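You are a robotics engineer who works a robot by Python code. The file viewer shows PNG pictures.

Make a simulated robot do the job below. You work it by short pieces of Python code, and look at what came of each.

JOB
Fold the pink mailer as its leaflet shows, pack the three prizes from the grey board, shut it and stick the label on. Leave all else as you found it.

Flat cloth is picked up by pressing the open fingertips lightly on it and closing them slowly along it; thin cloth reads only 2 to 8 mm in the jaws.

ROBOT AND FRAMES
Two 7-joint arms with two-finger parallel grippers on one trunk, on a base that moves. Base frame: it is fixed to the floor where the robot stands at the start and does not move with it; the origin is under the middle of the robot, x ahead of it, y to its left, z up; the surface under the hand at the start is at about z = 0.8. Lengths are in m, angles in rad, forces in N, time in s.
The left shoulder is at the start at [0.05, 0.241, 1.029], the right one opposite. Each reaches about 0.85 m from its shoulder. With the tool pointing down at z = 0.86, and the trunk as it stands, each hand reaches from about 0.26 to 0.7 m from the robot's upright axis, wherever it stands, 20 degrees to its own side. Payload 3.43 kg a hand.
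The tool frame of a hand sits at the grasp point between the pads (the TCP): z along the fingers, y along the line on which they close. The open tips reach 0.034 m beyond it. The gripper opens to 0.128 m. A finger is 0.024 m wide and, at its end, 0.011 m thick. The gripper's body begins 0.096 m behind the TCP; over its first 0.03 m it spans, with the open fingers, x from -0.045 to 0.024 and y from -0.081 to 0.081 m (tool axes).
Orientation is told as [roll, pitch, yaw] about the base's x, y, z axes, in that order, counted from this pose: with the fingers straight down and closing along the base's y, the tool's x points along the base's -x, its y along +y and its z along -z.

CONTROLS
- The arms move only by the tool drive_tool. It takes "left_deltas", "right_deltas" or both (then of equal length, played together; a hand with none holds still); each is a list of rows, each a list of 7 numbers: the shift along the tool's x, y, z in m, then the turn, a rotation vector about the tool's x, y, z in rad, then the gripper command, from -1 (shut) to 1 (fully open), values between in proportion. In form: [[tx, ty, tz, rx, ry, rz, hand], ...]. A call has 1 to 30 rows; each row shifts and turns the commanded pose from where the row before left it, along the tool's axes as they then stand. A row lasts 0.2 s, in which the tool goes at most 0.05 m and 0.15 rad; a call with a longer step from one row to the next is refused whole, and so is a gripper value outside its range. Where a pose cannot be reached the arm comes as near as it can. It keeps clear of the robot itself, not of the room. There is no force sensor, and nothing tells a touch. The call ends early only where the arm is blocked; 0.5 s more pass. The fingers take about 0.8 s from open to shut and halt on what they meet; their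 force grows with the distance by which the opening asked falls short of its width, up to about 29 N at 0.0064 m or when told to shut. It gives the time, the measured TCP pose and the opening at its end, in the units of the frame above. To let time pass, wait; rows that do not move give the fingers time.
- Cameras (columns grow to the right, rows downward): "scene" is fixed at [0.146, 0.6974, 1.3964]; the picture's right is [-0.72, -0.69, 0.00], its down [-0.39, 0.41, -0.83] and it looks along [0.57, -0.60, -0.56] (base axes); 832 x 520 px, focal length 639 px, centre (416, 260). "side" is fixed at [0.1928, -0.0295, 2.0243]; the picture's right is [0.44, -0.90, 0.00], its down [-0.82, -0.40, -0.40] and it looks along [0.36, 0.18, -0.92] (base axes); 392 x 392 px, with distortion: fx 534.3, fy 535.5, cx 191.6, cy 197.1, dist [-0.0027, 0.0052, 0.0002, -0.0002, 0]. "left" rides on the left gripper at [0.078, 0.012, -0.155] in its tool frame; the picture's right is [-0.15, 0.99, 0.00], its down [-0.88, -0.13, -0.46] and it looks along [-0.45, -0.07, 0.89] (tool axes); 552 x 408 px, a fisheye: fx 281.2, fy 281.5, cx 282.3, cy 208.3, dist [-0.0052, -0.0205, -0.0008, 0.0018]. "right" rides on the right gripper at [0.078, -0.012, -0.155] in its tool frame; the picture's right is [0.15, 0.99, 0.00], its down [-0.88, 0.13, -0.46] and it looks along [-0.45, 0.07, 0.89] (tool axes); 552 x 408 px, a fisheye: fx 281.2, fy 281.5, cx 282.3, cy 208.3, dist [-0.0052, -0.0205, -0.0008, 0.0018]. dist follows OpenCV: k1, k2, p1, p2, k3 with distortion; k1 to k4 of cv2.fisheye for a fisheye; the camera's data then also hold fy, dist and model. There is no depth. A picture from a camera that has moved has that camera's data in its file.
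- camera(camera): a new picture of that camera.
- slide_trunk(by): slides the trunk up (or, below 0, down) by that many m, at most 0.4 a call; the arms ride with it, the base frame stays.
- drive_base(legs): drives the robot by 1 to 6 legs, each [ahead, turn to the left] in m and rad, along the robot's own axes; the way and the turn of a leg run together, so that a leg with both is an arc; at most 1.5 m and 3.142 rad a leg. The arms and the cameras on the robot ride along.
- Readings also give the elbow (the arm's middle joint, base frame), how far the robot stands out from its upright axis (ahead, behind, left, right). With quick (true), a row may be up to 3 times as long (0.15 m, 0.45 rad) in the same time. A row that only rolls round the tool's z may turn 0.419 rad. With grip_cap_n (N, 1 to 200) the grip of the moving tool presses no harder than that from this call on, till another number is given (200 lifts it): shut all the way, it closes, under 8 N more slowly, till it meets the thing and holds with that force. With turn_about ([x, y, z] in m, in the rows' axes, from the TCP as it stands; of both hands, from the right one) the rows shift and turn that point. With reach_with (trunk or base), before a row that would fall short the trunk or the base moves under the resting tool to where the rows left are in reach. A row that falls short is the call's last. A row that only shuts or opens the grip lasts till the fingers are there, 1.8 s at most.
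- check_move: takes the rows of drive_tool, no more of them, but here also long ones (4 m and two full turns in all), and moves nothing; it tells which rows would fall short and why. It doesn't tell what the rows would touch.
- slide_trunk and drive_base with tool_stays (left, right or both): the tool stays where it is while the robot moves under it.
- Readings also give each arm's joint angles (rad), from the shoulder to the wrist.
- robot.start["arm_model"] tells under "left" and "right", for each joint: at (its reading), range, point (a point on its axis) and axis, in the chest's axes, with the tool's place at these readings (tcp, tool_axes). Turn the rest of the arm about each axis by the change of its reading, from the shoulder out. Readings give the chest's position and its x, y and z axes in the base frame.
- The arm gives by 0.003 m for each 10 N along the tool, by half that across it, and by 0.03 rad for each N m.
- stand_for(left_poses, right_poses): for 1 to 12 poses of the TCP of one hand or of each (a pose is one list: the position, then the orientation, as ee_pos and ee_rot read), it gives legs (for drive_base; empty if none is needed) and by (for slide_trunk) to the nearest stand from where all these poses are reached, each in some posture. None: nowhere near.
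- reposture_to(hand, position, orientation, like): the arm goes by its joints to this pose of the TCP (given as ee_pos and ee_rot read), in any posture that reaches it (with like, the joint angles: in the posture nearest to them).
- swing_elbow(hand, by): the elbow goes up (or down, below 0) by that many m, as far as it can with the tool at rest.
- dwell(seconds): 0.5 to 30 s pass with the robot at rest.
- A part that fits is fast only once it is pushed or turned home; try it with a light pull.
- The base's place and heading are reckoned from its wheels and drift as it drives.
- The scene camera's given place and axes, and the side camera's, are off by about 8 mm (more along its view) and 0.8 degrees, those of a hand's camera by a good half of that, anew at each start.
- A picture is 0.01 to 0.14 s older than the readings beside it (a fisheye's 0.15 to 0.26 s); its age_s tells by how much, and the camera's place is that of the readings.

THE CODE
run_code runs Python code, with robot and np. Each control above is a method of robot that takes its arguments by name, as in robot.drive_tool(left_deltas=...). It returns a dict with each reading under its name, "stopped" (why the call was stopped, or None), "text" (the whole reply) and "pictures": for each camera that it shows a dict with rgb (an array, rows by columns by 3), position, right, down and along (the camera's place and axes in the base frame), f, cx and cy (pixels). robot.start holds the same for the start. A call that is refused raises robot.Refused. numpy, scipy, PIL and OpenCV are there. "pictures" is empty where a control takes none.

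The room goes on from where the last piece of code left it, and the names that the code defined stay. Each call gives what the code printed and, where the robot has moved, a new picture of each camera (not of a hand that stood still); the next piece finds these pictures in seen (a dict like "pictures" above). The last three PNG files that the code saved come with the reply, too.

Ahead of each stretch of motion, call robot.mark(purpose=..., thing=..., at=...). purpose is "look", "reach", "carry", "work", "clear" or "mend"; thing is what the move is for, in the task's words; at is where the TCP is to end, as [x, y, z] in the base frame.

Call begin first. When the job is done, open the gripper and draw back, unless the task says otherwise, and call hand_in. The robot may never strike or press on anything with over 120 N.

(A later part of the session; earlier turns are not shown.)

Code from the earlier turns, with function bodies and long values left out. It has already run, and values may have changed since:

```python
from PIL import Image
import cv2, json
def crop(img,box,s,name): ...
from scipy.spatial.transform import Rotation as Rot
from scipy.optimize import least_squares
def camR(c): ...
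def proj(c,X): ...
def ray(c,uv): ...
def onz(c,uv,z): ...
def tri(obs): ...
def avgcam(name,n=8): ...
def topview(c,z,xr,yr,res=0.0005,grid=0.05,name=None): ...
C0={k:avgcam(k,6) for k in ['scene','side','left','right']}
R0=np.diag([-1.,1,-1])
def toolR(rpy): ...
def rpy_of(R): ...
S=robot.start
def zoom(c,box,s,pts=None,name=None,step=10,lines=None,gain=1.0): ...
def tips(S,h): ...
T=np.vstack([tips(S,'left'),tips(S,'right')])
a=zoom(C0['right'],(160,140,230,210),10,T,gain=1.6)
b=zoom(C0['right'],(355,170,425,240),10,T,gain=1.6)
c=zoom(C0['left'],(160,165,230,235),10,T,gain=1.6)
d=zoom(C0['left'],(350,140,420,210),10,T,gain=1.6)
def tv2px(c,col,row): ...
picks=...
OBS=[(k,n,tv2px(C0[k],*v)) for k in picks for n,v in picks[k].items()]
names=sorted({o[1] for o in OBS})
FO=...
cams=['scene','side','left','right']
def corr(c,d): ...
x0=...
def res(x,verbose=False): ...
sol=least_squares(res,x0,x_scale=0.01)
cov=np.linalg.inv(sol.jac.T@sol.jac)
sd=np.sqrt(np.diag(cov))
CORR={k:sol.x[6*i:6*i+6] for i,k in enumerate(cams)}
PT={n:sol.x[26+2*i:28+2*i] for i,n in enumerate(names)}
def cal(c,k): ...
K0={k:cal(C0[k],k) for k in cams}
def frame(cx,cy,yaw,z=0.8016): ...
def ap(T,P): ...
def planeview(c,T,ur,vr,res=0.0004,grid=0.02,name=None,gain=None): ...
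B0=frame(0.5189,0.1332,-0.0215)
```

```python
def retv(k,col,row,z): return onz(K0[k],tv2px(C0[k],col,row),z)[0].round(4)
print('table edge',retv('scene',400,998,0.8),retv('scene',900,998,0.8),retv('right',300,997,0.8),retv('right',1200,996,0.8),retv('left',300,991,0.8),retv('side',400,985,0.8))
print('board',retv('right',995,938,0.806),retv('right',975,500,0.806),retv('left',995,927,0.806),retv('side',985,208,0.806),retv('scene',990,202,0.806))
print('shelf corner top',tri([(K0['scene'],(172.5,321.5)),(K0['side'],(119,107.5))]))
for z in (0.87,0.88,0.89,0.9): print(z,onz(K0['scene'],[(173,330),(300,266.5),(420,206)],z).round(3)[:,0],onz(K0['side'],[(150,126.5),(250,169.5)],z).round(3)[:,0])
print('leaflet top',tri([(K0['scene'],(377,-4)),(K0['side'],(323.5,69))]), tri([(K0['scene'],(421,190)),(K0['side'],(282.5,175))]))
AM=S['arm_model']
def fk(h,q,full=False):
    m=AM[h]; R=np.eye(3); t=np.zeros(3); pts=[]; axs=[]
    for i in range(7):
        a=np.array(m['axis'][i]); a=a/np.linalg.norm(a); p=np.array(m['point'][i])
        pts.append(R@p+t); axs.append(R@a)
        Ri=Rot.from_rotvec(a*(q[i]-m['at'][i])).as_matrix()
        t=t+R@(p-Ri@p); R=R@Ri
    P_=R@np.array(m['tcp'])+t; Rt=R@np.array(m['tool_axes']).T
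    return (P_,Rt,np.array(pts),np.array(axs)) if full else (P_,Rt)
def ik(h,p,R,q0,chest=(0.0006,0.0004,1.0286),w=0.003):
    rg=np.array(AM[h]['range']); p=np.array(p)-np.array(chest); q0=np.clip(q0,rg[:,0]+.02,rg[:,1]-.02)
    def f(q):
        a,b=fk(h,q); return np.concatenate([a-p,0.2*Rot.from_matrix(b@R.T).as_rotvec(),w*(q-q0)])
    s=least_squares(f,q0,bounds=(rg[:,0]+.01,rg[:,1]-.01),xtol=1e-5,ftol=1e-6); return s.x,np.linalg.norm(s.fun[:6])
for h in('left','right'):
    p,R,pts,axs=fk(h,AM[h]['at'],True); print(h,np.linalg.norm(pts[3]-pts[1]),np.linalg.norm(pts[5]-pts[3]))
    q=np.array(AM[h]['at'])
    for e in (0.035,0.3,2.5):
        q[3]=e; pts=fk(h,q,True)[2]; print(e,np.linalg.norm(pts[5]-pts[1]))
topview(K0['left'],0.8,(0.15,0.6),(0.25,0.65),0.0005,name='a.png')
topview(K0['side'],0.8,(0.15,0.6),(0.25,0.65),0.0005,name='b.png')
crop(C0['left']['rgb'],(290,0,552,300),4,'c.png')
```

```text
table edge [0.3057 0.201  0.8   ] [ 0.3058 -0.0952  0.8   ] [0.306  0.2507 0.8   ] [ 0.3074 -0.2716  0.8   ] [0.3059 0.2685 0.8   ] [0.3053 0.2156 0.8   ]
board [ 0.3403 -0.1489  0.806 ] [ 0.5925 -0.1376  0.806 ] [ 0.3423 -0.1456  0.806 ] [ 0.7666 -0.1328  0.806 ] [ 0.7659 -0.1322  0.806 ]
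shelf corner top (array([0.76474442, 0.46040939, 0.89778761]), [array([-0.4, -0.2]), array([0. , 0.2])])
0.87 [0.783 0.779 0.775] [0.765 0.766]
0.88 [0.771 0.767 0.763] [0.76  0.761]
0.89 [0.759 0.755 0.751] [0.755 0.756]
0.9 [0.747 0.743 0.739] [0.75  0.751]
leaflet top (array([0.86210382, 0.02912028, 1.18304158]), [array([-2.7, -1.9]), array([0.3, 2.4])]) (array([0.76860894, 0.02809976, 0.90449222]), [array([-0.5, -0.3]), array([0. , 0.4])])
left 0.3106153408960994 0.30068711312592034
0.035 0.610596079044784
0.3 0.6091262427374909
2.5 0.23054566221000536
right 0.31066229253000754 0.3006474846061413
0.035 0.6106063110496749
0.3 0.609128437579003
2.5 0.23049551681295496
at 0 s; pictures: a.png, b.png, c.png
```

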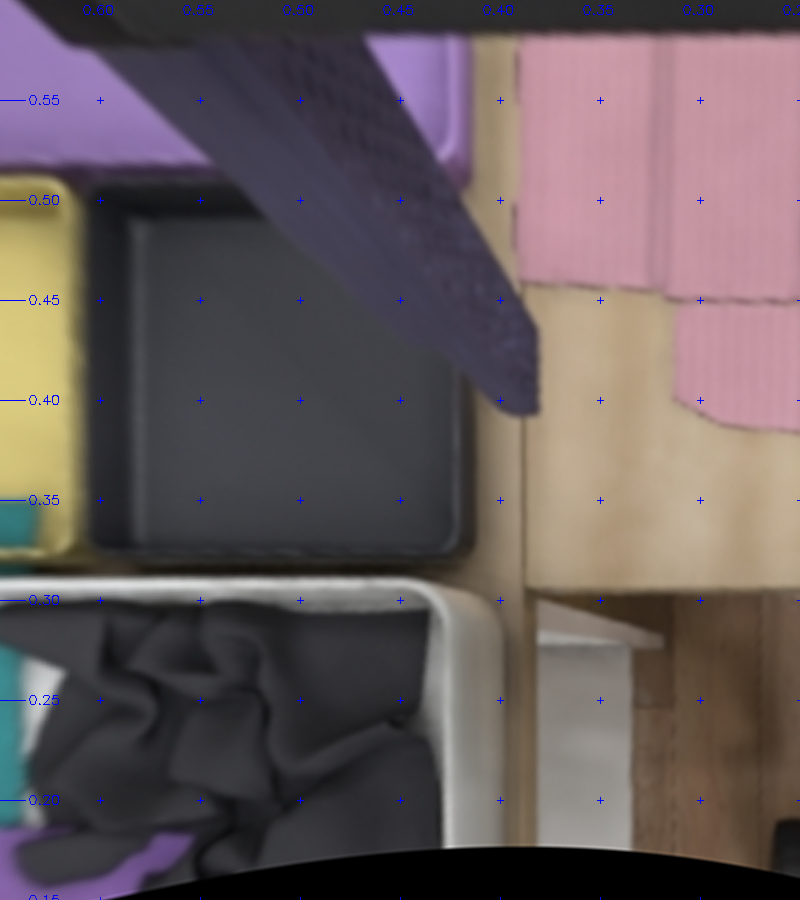

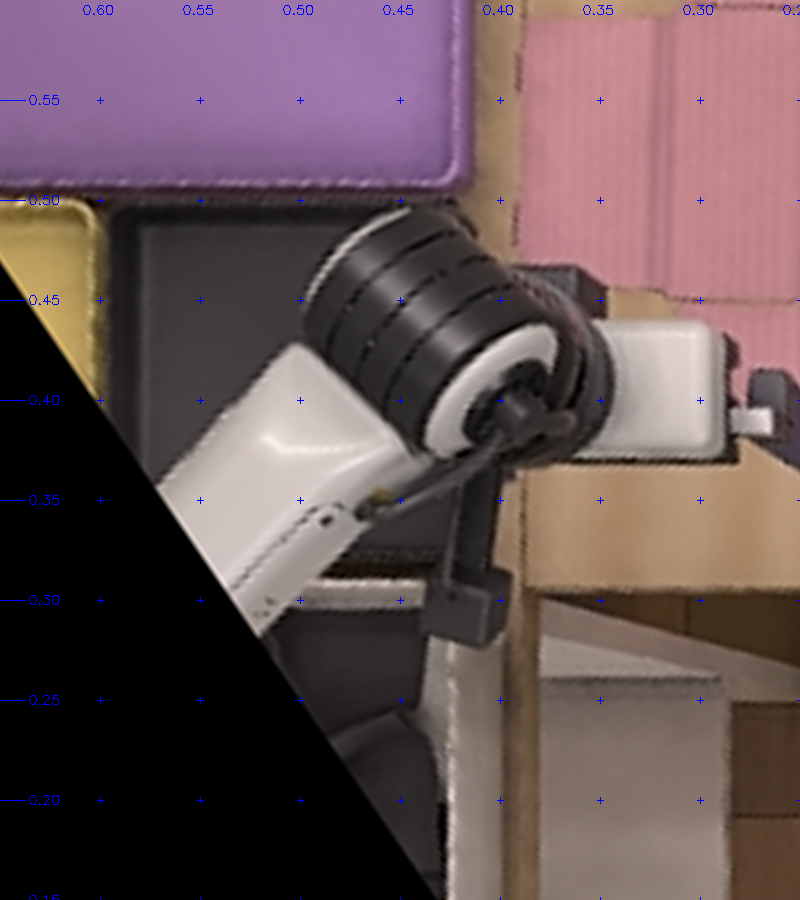

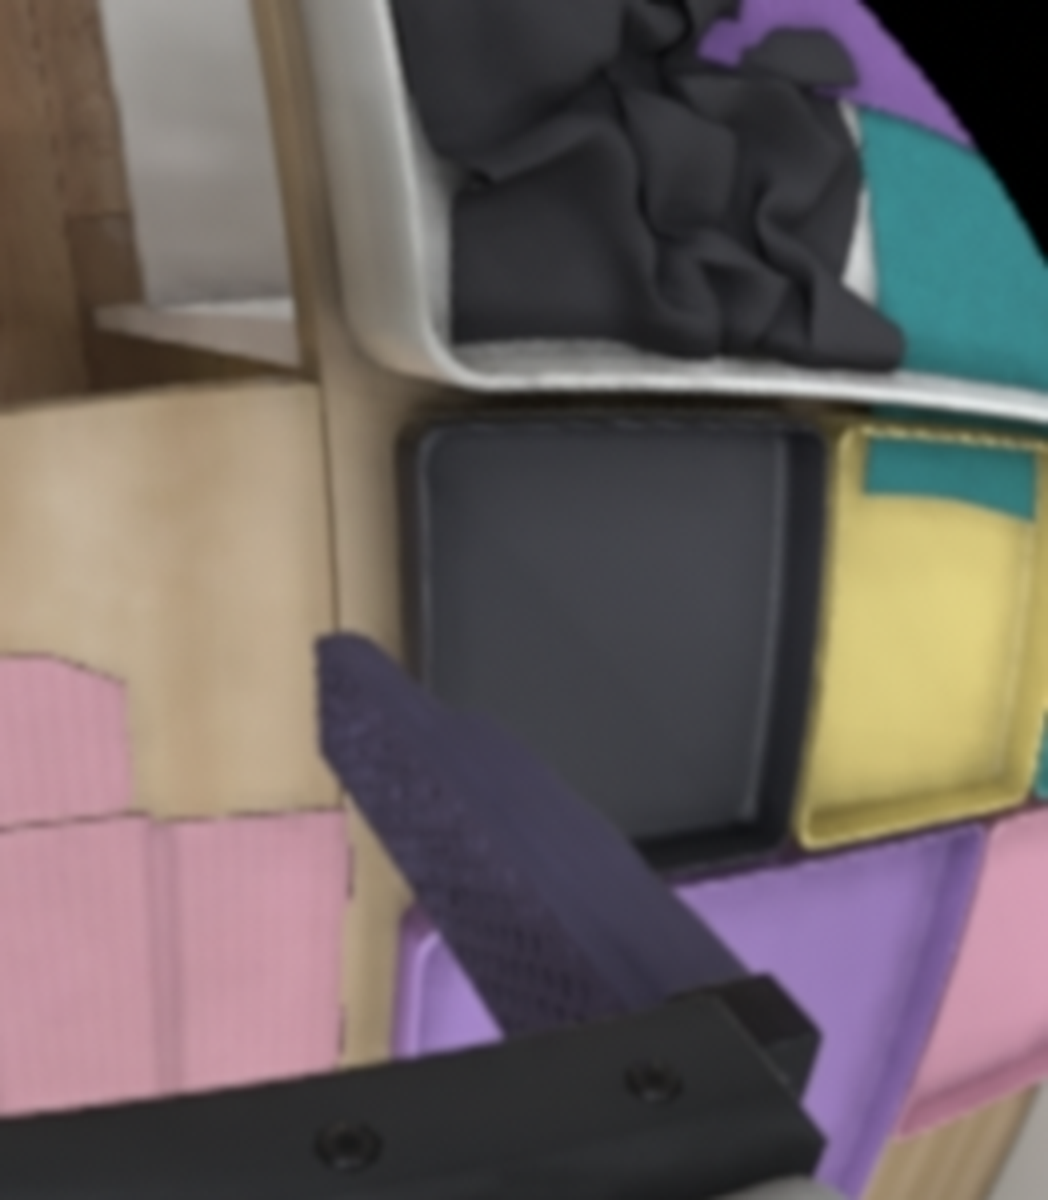

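```python
from scipy.interpolate import PchipInterpolator
from scipy.spatial.transform import Slerp, RotationSpline
D=np.deg2rad
U,V=71.7,111.5
def mir(P,su=1,sv=1): return [(su*a,sv*b) for a,b in P]
ear=[(74,109.3),(74,174),(77,177),(122,177),(135,152),(138,109.3)]
wing=[(143,102),(144,110),(149,120),(158,131),(170,142),(184,152),(200,162),(252,162),(272,102)]
PAN={'base':(None,None,[(-U,-V),(-U,V),(U,V),(U,-V)]),
'F':('base',((-U,0),(0,1)),[(-U,109.3),(-140,109.3),(-140,11),(-133,9),(-129.5,0),(-133,-9),(-140,-11),(-140,-109.3),(-U,-109.3)]),
'B':('base',((U,0),(0,-1)),[(U,109.3),(141,109.3),(141,-109.3),(U,-109.3)]),
'L':('B',((141,0),(0,-1)),[(141,102),(280,102),(280,-102),(141,-102)]),
'T':('L',((280,0),(0,-1)),[(280,98),(325,98),(335,93),(340,83),(340,-83),(335,-93),(325,-98),(280,-98)])}
for s,n in((1,'l'),(-1,'r')):
    PAN['eF'+n]=('F',((0,s*109.3),(s,0)),mir(ear,-1,s)); PAN['eB'+n]=('B',((0,s*109.3),(s,0)),mir(ear,1,s))
    PAN['W'+n]=('L',((0,s*102),(s,0)),mir(wing,1,s))
    PAN['S'+n]=('base',((0,s*V),(s,0)),mir([(-72.5,V),(-72.5,181.5),(72.5,181.5),(72.5,V)],1,s))
    PAN['P'+n]=('S'+n,((0,s*181.5),(s,0)),mir([(-69,181.5),(-69,188),(69,188),(69,181.5)],1,s))
    PAN['I'+n]=('P'+n,((0,s*188),(s,0)),mir([(-69,188),(-66,254.5),(-50,254.5),(-49,257),(-26,257),(-25,254.5),(25,254.5),(26,257),(49,257),(50,254.5),(66,254.5),(69,188)],1,s))
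def panT(Bf,ang):
    Ts={}
    for n,(par,hg,poly) in PAN.items():
        if par is None: Ts[n]=Bf; continue
        p=np.array([*hg[0],0])/1000; R=Rot.from_rotvec(np.array([*hg[1],0])*D(ang.get(n,0))).as_matrix()
        M=np.eye(4); M[:3,:3]=R; M[:3,3]=p-R@p; Ts[n]=Ts[par]@M
    return Ts
def ppt(Ts,n,u,v,w=0): return ap(Ts[n],np.array([u,v,w])/1000)
def wire(Bf,ang,only=None):
    Ts=panT(Bf,ang); return [ap(Ts[n],np.array([[a,b,0] for a,b in PAN[n][2]+PAN[n][2][:1]])/1000) for n in PAN if only is None or n in only]
def Rdx(d,xh):
    z=np.array(d,float); z/=np.linalg.norm(z); x=np.array(xh,float); x-=z*(x@z); x/=np.linalg.norm(x); return np.array([x,np.cross(z,x),z]).T
def Rx(a): return Rot.from_euler('x',D(a)).as_matrix()
def Ry(a): return Rot.from_euler('y',D(a)).as_matrix()
def Rz(a): return Rot.from_euler('z',D(a)).as_matrix()
def at(P,R,off,o): return (np.array(P,float)-R@np.array(off,float),R,o)   # pose with tool point off at P; o opening in m
CMD={h:(np.array(AM[h]['tcp'])*0+np.array(S[h+'_ee_pos']),toolR(S[h+'_ee_rot']),0.128) for h in('left','right')}
LAST=S
def path(k0,keys,v=0.04,w=0.135,ease=True,n=None):
    # keys: poses; smooth path through them, rows within limits
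    K=[k0]+list(keys); P=np.array([k[0] for k in K]); Rs=Rot.from_matrix(np.array([k[1] for k in K])); O=np.array([k[2] for k in K])
    rv=(Rs[:-1].inv()*Rs[1:]).magnitude()
    dt=np.maximum(np.maximum(np.linalg.norm(np.diff(P,axis=0),axis=1)/v,rv/w),np.maximum(abs(np.diff(O))/0.04,1e-3)); t=np.r_[0,np.cumsum(dt)]
    fp=PchipInterpolator(t,P); fo=PchipInterpolator(t,O); fr=Slerp(t,Rs)
    N=n or max(1,int(np.ceil(t[-1]+(1 if ease else 0))))
    while True:
        sp=np.ones(N)
        if ease and N>2: sp[0]=0.6; sp[-1]=0.4
        s=np.clip(np.cumsum(sp)/sp.sum()*t[-1],0,t[-1])
        out=[(fp(a),fr(a).as_matrix(),float(fo(a))) for a in s]
        rr=np.array(rows(k0,out))
        if np.linalg.norm(rr[:,:3],axis=1).max()<0.0495 and np.linalg.norm(rr[:,3:6],axis=1).max()<0.149: return out
        N+=1
def rows(k0,ks):
    out=[]; p,R,_=k0
    for p2,R2,o in ks:
        out.append([float(a) for a in (*(R.T@(p2-p)),*Rot.from_matrix(R.T@R2).as_rotvec(),np.clip(o/0.064-1,-1,1))]); p,R=p2,R2
    return out
def pad(L,Rr):
    if L and Rr:
        n=max(len(L),len(Rr)); L=L+[L[-1]]*(n-len(L)); Rr=Rr+[Rr[-1]]*(n-len(Rr))
    return L,Rr
def chk(left=None,right=None):
    left,right=pad(left,right); a={}
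    n=len(left or right); idx=list(range(n)) if n<=30 else [int(round(i)) for i in np.linspace(0,n-1,30)]
    if left: a['left_deltas']=rows(CMD['left'],[left[i] for i in idx])
    if right: a['right_deltas']=rows(CMD['right'],[right[i] for i in idx])
    r=robot.check_move(**a); print(n,'rows:',r['text']); return r
def meas(h,r=None):
    r=r or LAST; return np.array(r[h+'_ee_pos']),toolR(r[h+'_ee_rot']),r[h+'_opening']
def report(r=None):
    r=r or LAST
    for h in('left','right'):
        p,R,o=meas(h,r); print(h,'pos',p.round(4),'err mm',((p-CMD[h][0])*1000).round(1),'rot err deg',np.rad2deg(Rot.from_matrix(R@CMD[h][1].T).as_rotvec()).round(2),'open',o,'q',np.round(r[h+'_joint angles'],2))
    print('t',r['time_s'],'stopped',r['stopped'],'chest',r['chest position'],'base',r['robot x, y, heading'])
def go(left=None,right=None,show=True,**kw):
    global LAST
    left,right=pad(left,right); n=len(left or right); m=int(np.ceil(n/30)); step=int(np.ceil(n/m))
    for i in range(0,n,step):
        a=dict(kw)
        if left: a['left_deltas']=rows(CMD['left'],left[i:i+step])
        if right: a['right_deltas']=rows(CMD['right'],right[i:i+step])
        r=robot.drive_tool(**a); LAST=r
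        if left: CMD['left']=left[i:i+step][-1]
        if right: CMD['right']=right[i:i+step][-1]
        extra=[l for l in r['text'].split('\n') if not any(l.startswith(k) for k in('time_s','left_','right_','trunk travel','robot x','stands out','chest '))]
        if extra: print('>>',extra)
        if r['stopped']: print('STOPPED',r['text']); break
    if show: report()
    return LAST
def snap(names=('scene','side','left','right'),n=3): 
    return {k:cal(avgcam(k,n),k) for k in names}
zoom(K0['scene'],(280,210,680,500),4,name='a.png',lines=wire(B0,{}))
# first reach
tau=25
RH=Rz(np.rad2deg(-0.0215))@Rdx([0,-np.sin(D(tau)),-np.cos(D(tau))],[0,-1,0])
offH=[-0.0115,0,0.034]
Ph=ap(B0,[0.010,0.085,0])
Lp=path(CMD['left'],[at(Ph+[-0.02,0,0.06],RH,offH,0.09),at(Ph+[0,0,0.012],RH,offH,0.09)])
RF=lambda t: Ry(-t)@Rz(-90)@R0
print(RF(25).round(2))
Rp=path(CMD['right'],[at([0.245,0.083,0.84],RF(25),[0,-0.045,0.034],0.09)])
chk(Lp,Rp)
```

```text
[[-0.    0.91  0.42]
 [ 1.    0.    0.  ]
 [-0.    0.42 -0.91]]
15 rows: right hand would fall short: row 12, 13 (row 12: the arm would meet the robot's body; short by 0.005 m and 0.052 rad; the last pose is in reach with the trunk moved by -0.05 m; with reach_with the robot looks for a place from which the rows are in reach)
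at 0 s; pictures: scene, side, a.png
```

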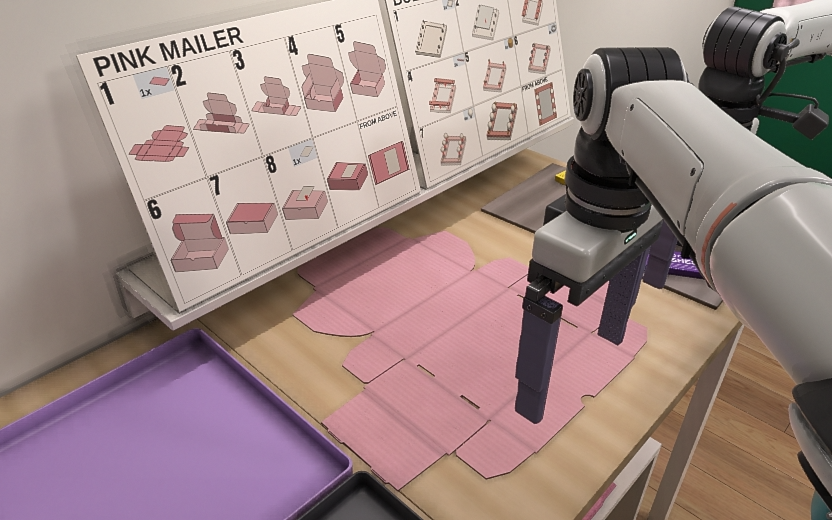

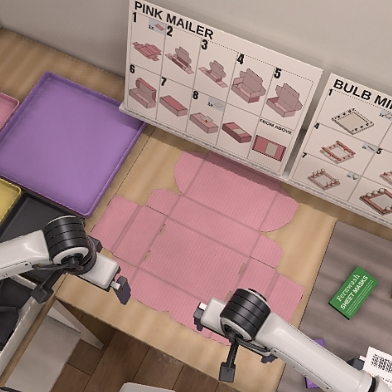

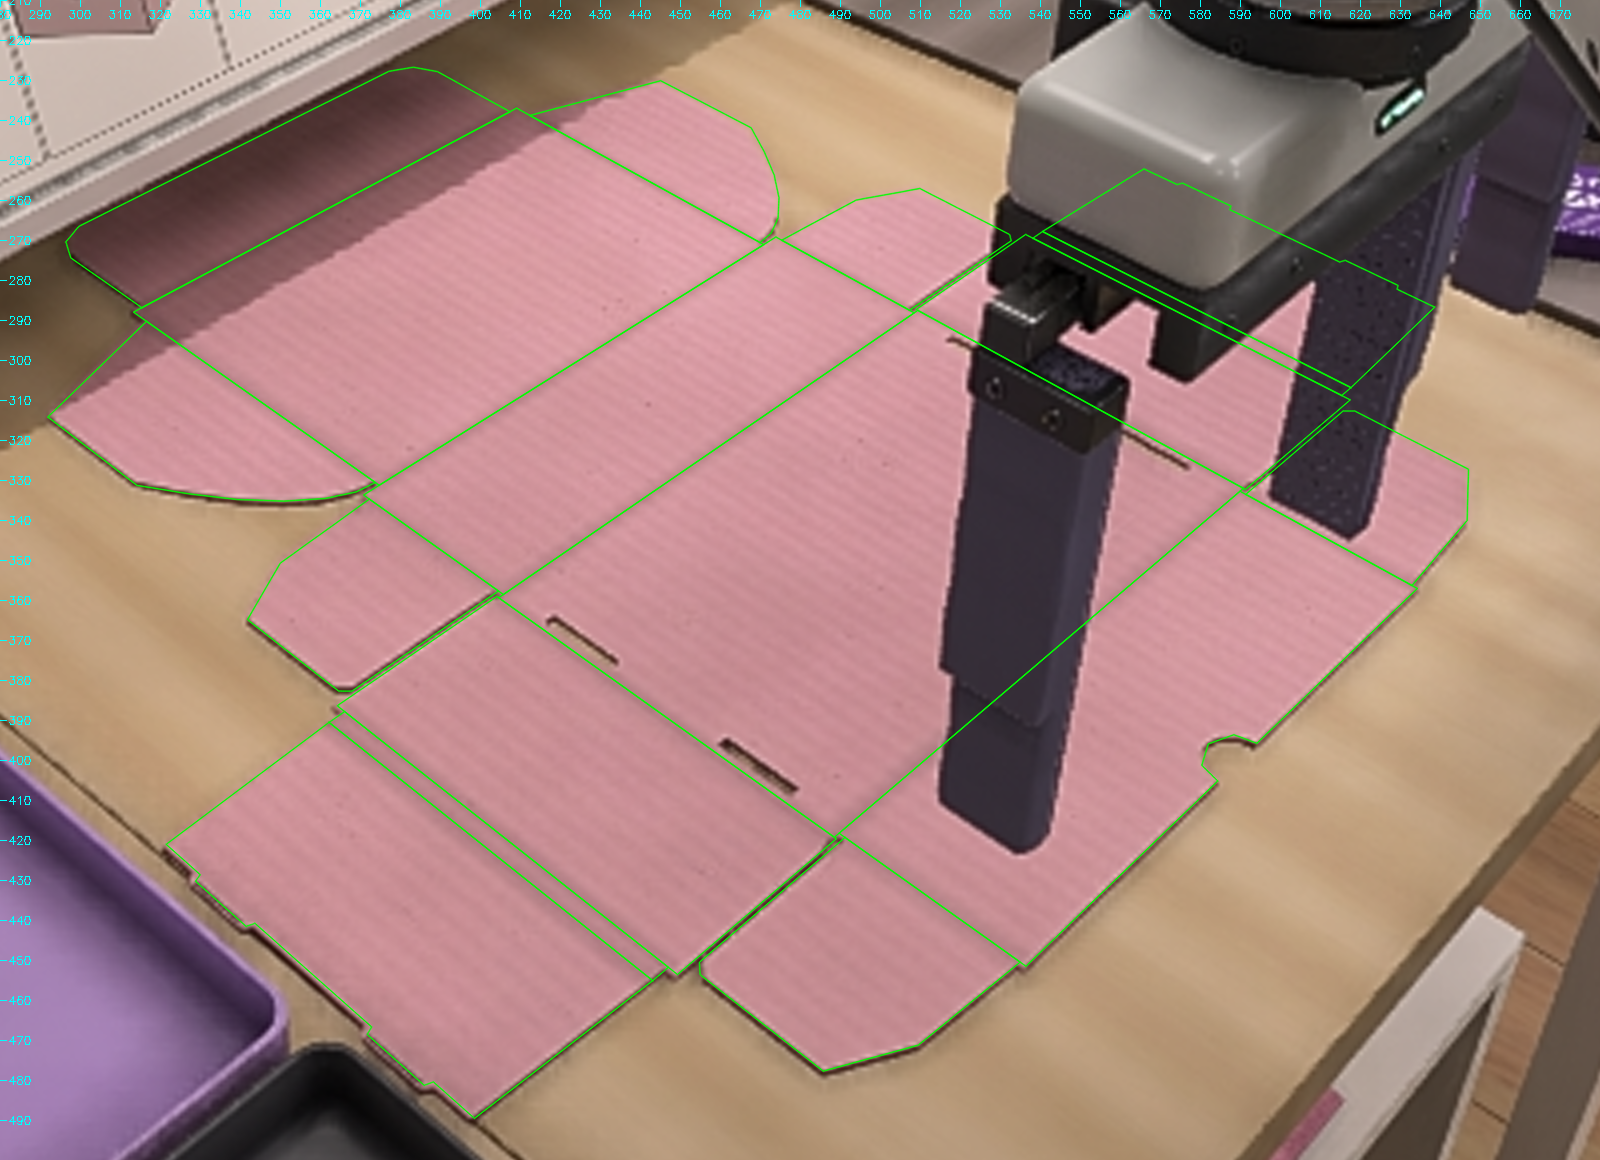

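```python
def chk2(h,keys):
    ks=[]; k0=CMD[h]
    r=robot.check_move(**{h+'_deltas':rows(k0,keys)}); print(h,r['text']); return r
def frontlift(xh,yy,t0,o=0.09,s=0.018,interf=0.002):
    ks=[]
    for a in (0,10,20,30,45,60,75,90):
        t=t0*np.clip((90-a)/70,0,1); Rr=0.0683-interf
        ks.append(at([xh-Rr*np.cos(D(a)),yy,0.801+Rr*np.sin(D(a))],RF(t),[0,-o/2,0.034-s],o))
    return ks
for t0 in (15,20,25):
  for yy in (0.085,):
    ks=frontlift(0.343,yy,t0)
    pre=(ks[0][0]+[-0.008,0,0.0],ks[0][1],ks[0][2]); pre2=(ks[0][0]+[0.0,0,0.05],ks[0][1],ks[0][2])
    ks=[pre2,pre]+ks+[at([0.343,yy,0.83],RF(0),[0,0,0.034],0),at([0.271,yy,0.815],RF(0),[0,0,0.034],0),at([0.335,yy,0.80],RF(15),[0,0.02,0.034],0.04)]
    print(t0,yy); chk2('right',ks)
RS=Rdx([-0.2,-0.92,-0.34],[0,0,1])
chk2('left',[at(Ph,RH,offH,0.09),at(Ph+[-0.105,0,0],RH,offH,0.09),at([0.5,0.32,0.9],RS,[0,0,0.034],0),at([0.53,0.32,0.845],RS,[0,0,0.034],0),at([0.53,0.19,0.845],RS,[0,0,0.034],0),at([0.58,0.19,0.845],RS,[0,0,0.034],0),at([0.42,0.19,0.86],RS,[0,0,0.034],0)])
```

```text
15 0.085
right every row is in reach
20 0.085
right every row is in reach
25 0.085
right every row is in reach
left left hand would fall short: row 3, 4, 5, 6, 7 (row 3: joint 1, 2 at its end (1 is at the shoulder); short by 0.02 m and 0.087 rad; another posture of the arm reaches the last pose; with reach_with the robot looks for a place from which the rows are in reach)
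at 0 s; pictures: scene, side
```

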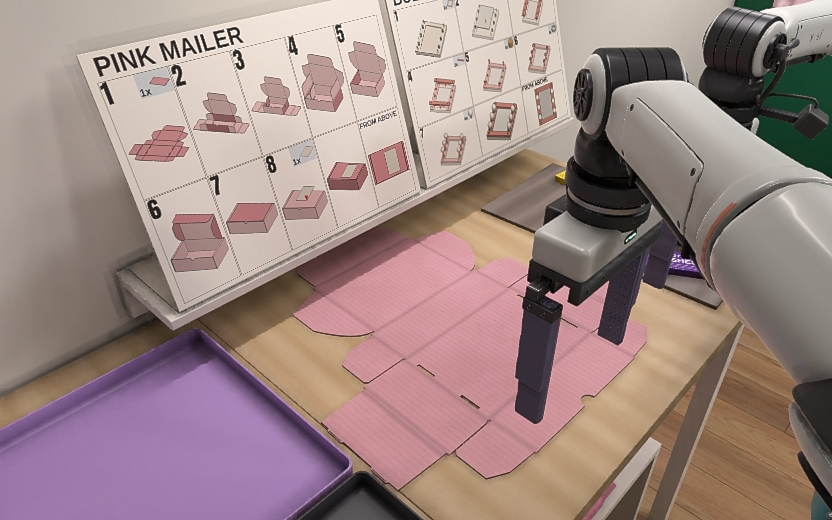

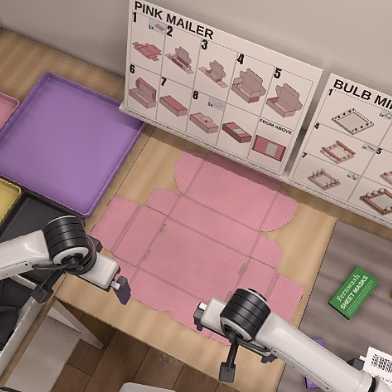

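```python
tgt=at(Ph+[-0.02,0.01,0.10],RH,offH,0.09)
qs=np.array(S['left_joint angles'])
for seed in ([2.1,0.31,-1.6,1.72,-1.05,1.63,-1.0],[1.7,0.7,-1.3,1.5,-1.05,1.63,0.0],[1.3,0.7,-0.9,1.3,-1.3,1.63,0.0]):
    q,e=ik('left',tgt[0],tgt[1],np.array(seed)); print(q.round(2),round(e,4),'elbow',(fk('left',q,True)[2][3]+[0,0,1.0286]).round(3))
    for s in (0.2,0.4,0.6,0.8):
        p,R,pts,_=fk('left',qs+(q-qs)*s,True); print('   ',(p+[0,0,1.0286]).round(3),R[:,2].round(2),(pts[3]+[0,0,1.0286]).round(2))
print(tgt[0],rpy_of(tgt[1]))
```

```text
[ 1.91  0.89 -1.69  1.43 -1.01  1.52 -1.02] 0.0 elbow [0.251 0.469 1.096]
    [0.359 0.37  1.011] [ 0.15 -0.25 -0.96] [0.05 0.52 1.16]
    [0.379 0.402 0.973] [ 0.23 -0.5  -0.83] [0.04 0.55 1.07]
    [0.425 0.358 0.933] [ 0.16 -0.67 -0.73] [0.1  0.55 1.02]
    [0.473 0.279 0.922] [ 0.02 -0.66 -0.75] [0.19 0.52 1.02]
[ 1.63  0.87 -1.27  1.43 -1.21  1.68 -0.94] 0.0001 elbow [0.264 0.466 1.048]
    [0.361 0.37  1.015] [ 0.15 -0.2  -0.97] [0.05 0.52 1.16]
    [0.377 0.413 0.98 ] [ 0.23 -0.42 -0.88] [0.05 0.55 1.08]
    [0.42  0.384 0.938] [ 0.18 -0.58 -0.79] [0.1  0.55 1.01]
    [0.471 0.308 0.922] [ 0.06 -0.6  -0.8 ] [0.19 0.52 1.  ]
[ 1.41  0.79 -0.9   1.43 -1.4   1.85 -0.89] 0.0001 elbow [0.279 0.45  1.004]
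    [0.362 0.371 1.017] [ 0.16 -0.17 -0.97] [0.06 0.52 1.16]
    [0.376 0.421 0.984] [ 0.23 -0.36 -0.9 ] [0.05 0.55 1.07]
    [0.417 0.402 0.939] [ 0.19 -0.52 -0.83] [0.11 0.54 1.  ]
    [0.47  0.326 0.92 ] [ 0.08 -0.56 -0.82] [0.19 0.51 0.97]
[0.51080989 0.23191094 0.93727457] [0.         0.43633231 1.54929633]
at 0 s; pictures: none, as the robot has not moved
```

```python
robot.mark(purpose='reach',thing='pink mailer',at=[float(a) for a in at(Ph,RH,offH,0.09)[0]])
r=robot.reposture_to(hand='left',position=[float(a) for a in tgt[0]],orientation=[float(a) for a in rpy_of(tgt[1])],like=[1.91,0.89,-1.69,1.43,-1.01,1.52,-1.02])
print(r['text']); LAST=r; CMD['left']=(tgt[0],tgt[1],0.128); report()
K1=snap(); S1=LAST
zoom(K1['left'],(0,0,552,408),3,tips(LAST,'left'),name='a.png',lines=wire(B0,{}),step=50)
zoom(K1['scene'],(280,180,680,500),4,tips(LAST,'left'),name='b.png',lines=wire(B0,{}))
```

```text
time_s: 4.6
left_ee_pos: [0.5106, 0.23, 0.9385]
left_ee_rot: [0.001, 0.431, 1.554]
left_opening: 0.1278
left_joint angles: [1.866, 0.883, -1.623, 1.428, -1.04, 1.541, -1.0]
left_elbow: [0.2528, 0.4666, 1.0911]
right_ee_pos: [0.3725, -0.0244, 0.9713]
right_ee_rot: [0.001, 0.002, -0.001]
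right_opening: 0.1277
right_joint angles: [2.096, 0.311, -1.595, 1.724, -1.056, 1.628, -1.717]
right_elbow: [0.3117, -0.3161, 1.1803]
trunk travel left (down, up): [-0.2, 0.201]
robot x, y, heading: [-0.0007, -0.0022, -0.001]
stands out: [0.593, 0.28, 0.53, 0.368]
chest position: [0.0005, 0.0003, 1.0288]
chest axes: [[1.0, 0.0, 0.0001], [0.0, 1.0, 0.0002], [-0.0001, -0.0002, 1.0]]
left pos [0.5106 0.23   0.9385] err mm [-0.2 -1.9  1.2] rot err deg [0.31 0.05 0.25] open 0.1278 q [ 1.87  0.88 -1.62  1.43 -1.04  1.54 -1.  ]
right pos [ 0.3725 -0.0244  0.9713] err mm [-0.1 -0.1  0.2] rot err deg [0. 0. 0.] open 0.1277 q [ 2.1   0.31 -1.6   1.72 -1.06  1.63 -1.72]
t 4.6 stopped None chest [0.0005, 0.0003, 1.0288] base [-0.0007, -0.0022, -0.001]
at 5 s; pictures: scene, left, side, a.png, b.png
```

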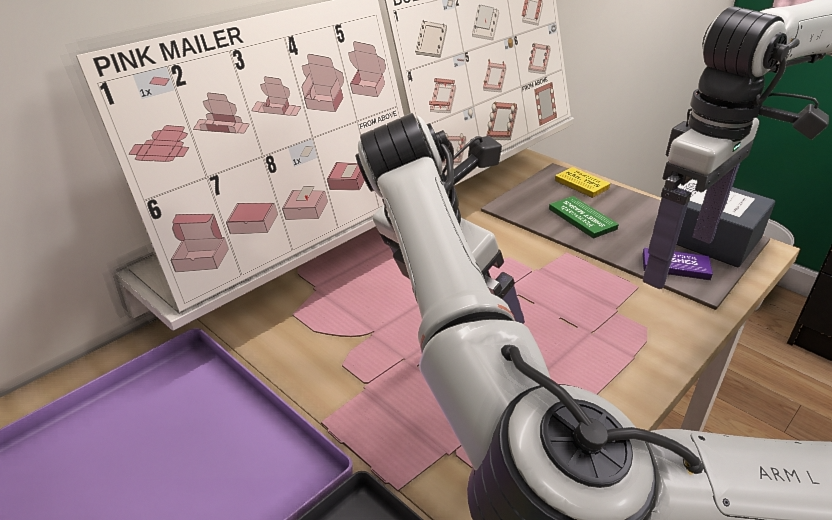

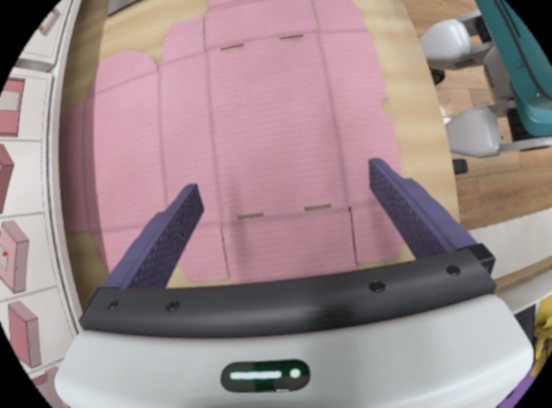

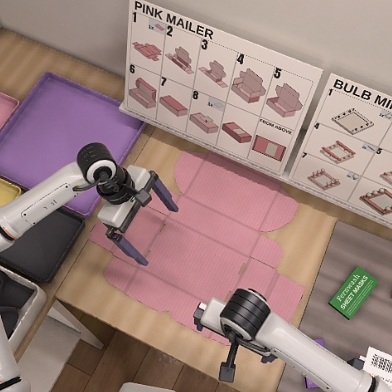

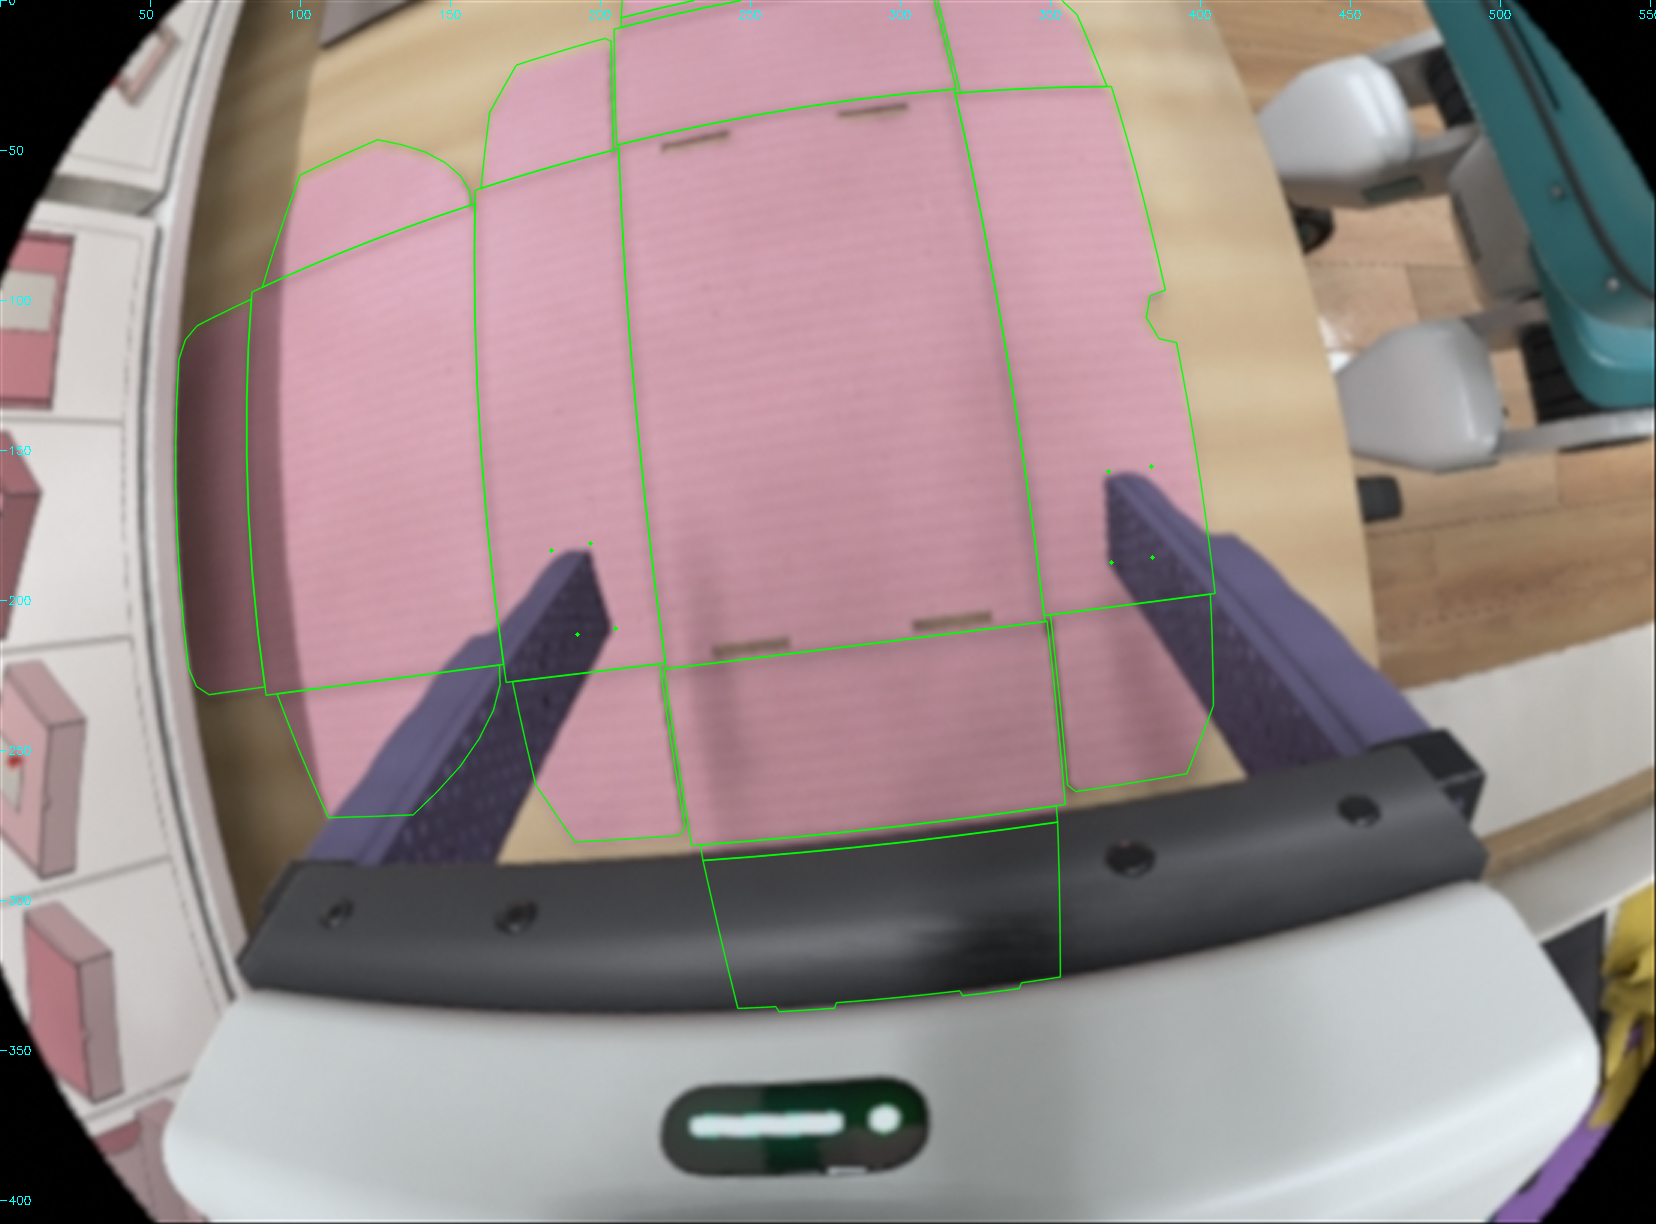

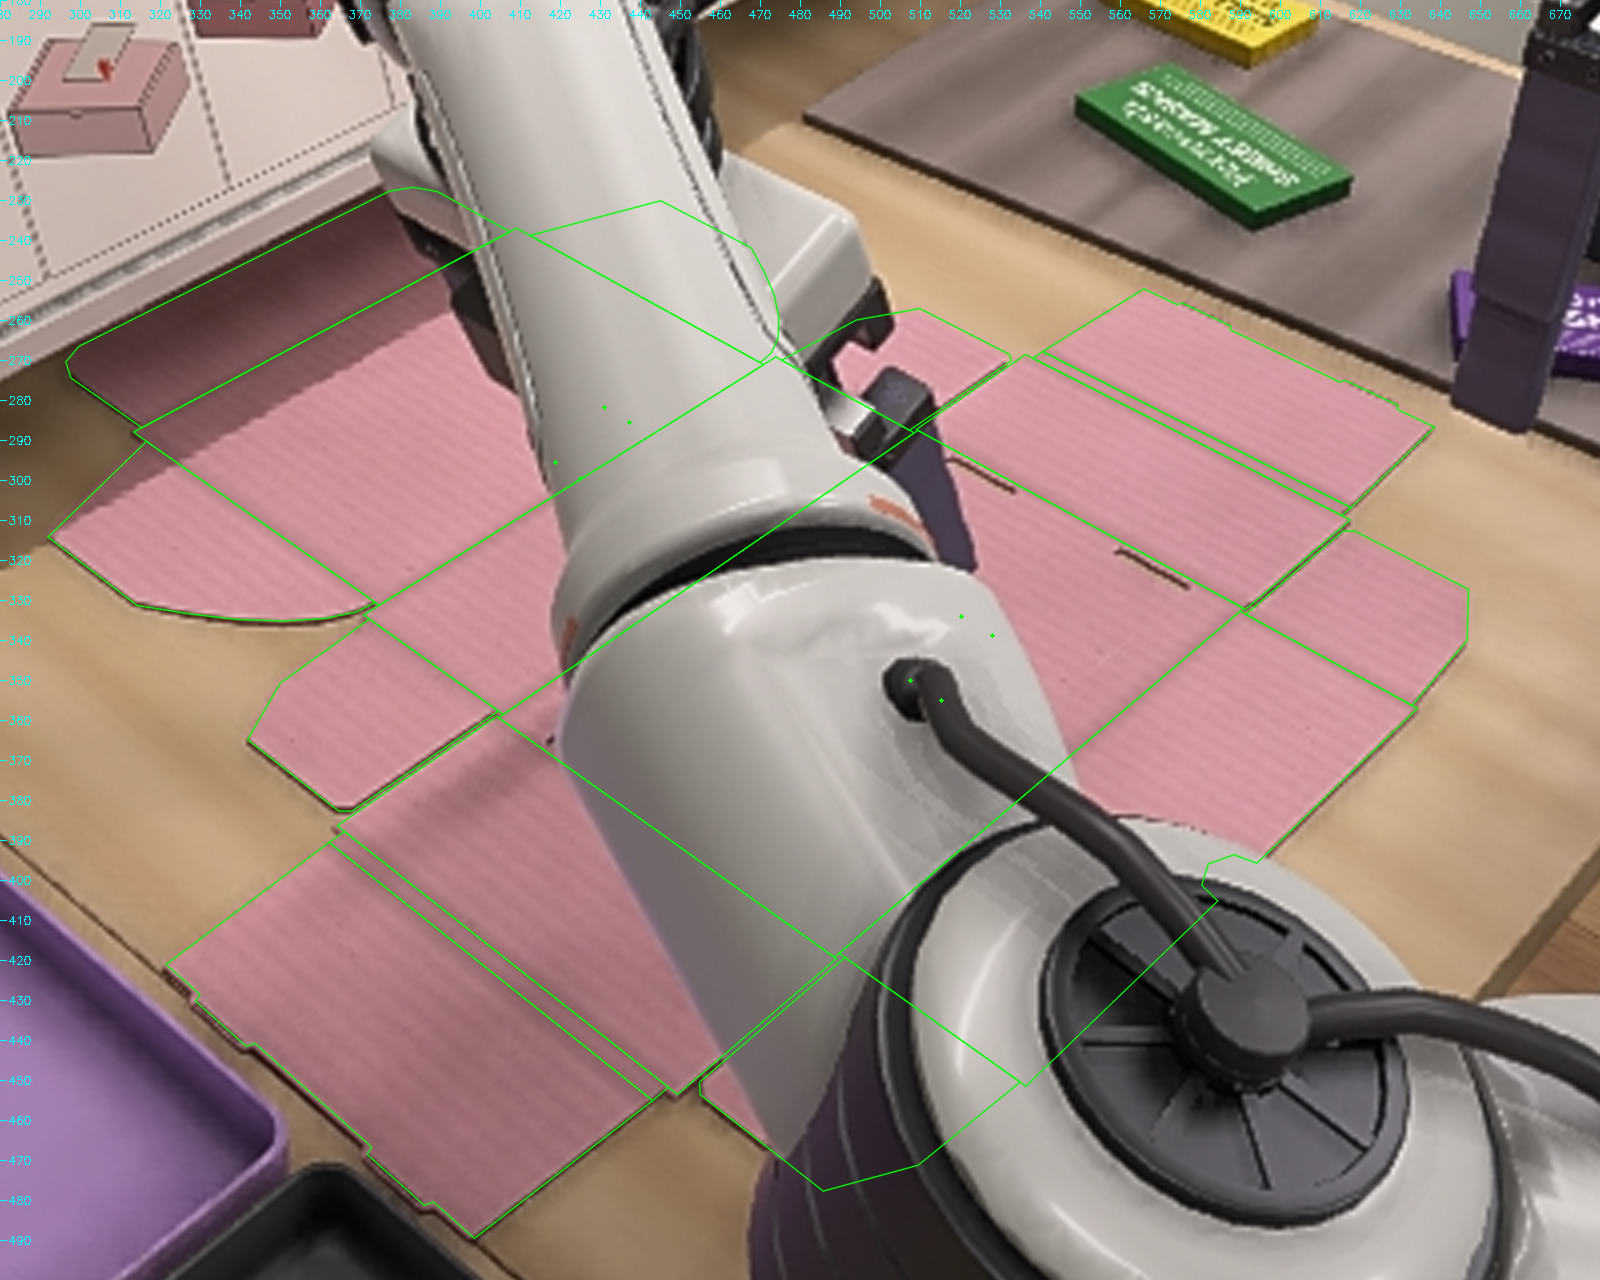

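```python
HC={}
for h in('left','right'):
    p,R,_=meas(h,S); c=C0[h]; HC[h]=(R.T@(c['position']-p),R.T@camR(c))
def now(h):
    c=robot.camera(camera=h)['pictures'][h]; R=camR(c)@HC[h][1].T; p=c['position']-R@HC[h][0]
    return p,R
def rep2():
    for h in('left','right'):
        p,R=now(h); print(h,'settled err mm',((p-CMD[h][0])*1000).round(1),'deg',np.rad2deg(Rot.from_matrix(R@CMD[h][1].T).as_rotvec()).round(2))
rep2()
Lp=path(CMD['left'],[at(Ph+[0,0,0.025],RH,offH,0.09),at(Ph+[0,0,0.008],RH,offH,0.09)],v=0.035)
Lp+=[at(Ph+[0,0,0.002],RH,offH,0.09),at(Ph+[0,0,-0.003],RH,offH,0.09)]
go(left=Lp); rep2()
```

```text
left settled err mm [ 0.6 -0.8  0.2] deg [ 0.22 -0.05  0.22]
right settled err mm [-0.1 -0.1  0.1] deg [ 0.01  0.   -0.  ]
>> ["left joints allow a turn about the tool's z of: [1.92, -4.363]"]
left pos [0.5312 0.2214 0.8388] err mm [ 0.4 -0.5  4.5] rot err deg [-0.1  -0.05  0.06] open 0.09 q [ 1.68  0.86 -1.68  1.41 -1.11  1.35 -1.09]
right pos [ 0.3722 -0.0243  0.9712] err mm [-0.4  0.   0.1] rot err deg [0. 0. 0.] open 0.1277 q [ 2.09  0.31 -1.6   1.73 -1.06  1.62 -1.72]
t 6.1 stopped None chest [-0.0007, -0.0002, 1.03] base [-0.0007, -0.0022, -0.001]
left settled err mm [-0.9  1.8  4.3] deg [-0.06 -0.14 -0.04]
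right settled err mm [-0.4  0.  -0. ] deg [ 0.   -0.05  0.  ]
at 6 s; pictures: scene, left, side
```

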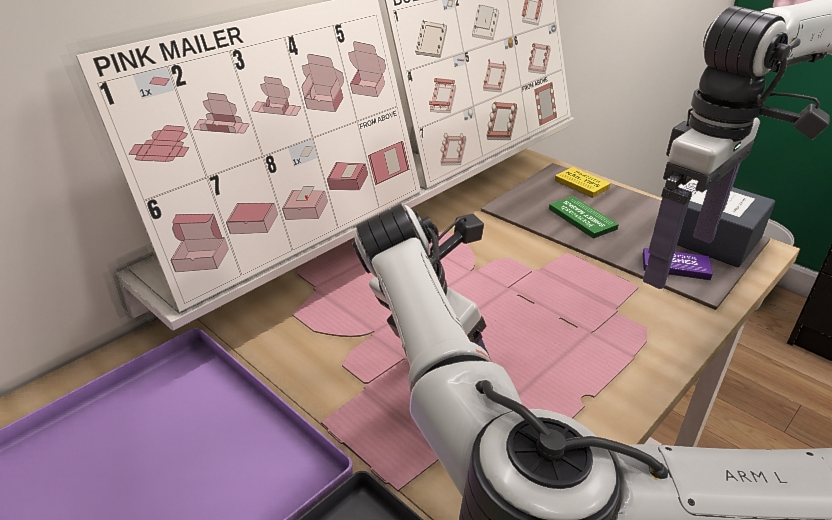

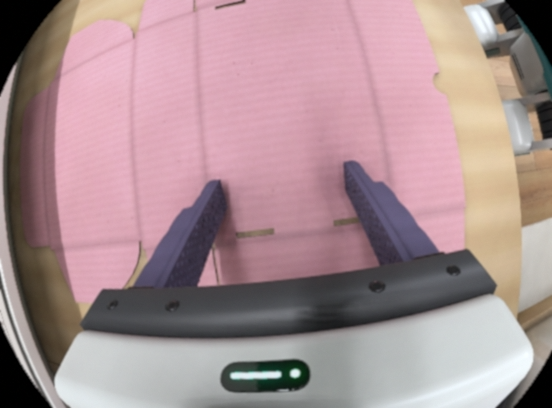

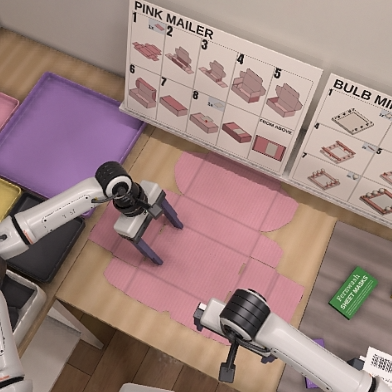

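```python
B1=frame(0.414,0.1335,0.0)
RH1=Rz(np.rad2deg(0.0215))@RH
Ph1=ap(B1,[0.010,0.085,0])
Lk=at(Ph1+[0,0,-0.0018],RH1,offH,0.09)
Lp=path(CMD['left'],[Lk],v=0.012)
yy=0.083
ks=frontlift(0.414-0.0717,yy,20)
wait=(ks[0][0]+[-0.008,0,0.04],ks[0][1],0.09)
Rp=path(CMD['right'],[wait])
r=chk(Lp,Rp)
if 'every row' in r['text']:
    robot.mark(purpose='carry',thing='pink mailer',at=[float(a) for a in Lk[0]])
    go(Lp,Rp); rep2()
    K=snap()
    zoom(K['left'],(0,0,552,408),3,name='a.png',lines=wire(B1,{}),step=50)
    zoom(K['right'],(0,0,552,408),3,name='b.png',lines=wire(B1,{}),step=50)
```

```text
13 rows: every row is in reach
>> ["left joints allow a turn about the tool's z of: [2.094, -4.014]", "right joints allow a turn about the tool's z of: [2.094, -3.491]"]
left pos [0.4262 0.2227 0.8386] err mm [2.2 0.3 3.1] rot err deg [-0.21 -0.26  0.31] open 0.0892 q [ 1.72  1.15 -1.68  1.92 -1.18  1.27 -0.85]
right pos [0.3056 0.0834 0.8709] err mm [ 0.8  0.4 -0.5] rot err deg [-0.17 -0.28 -0.18] open 0.0938 q [ 2.37 -0.16 -1.83  1.96 -1.25  1.12  0.41]
t 9.4 stopped None chest [-0.0007, -0.0001, 1.028] base [-0.0007, -0.0022, -0.001]
left settled err mm [2.5 0.2 3.5] deg [-0.22 -0.36  0.24]
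right settled err mm [-1.2  0.   0.1] deg [-0.06 -0.54 -0.41]
at 9 s; pictures: scene, right, left, side, a.png, b.png
```

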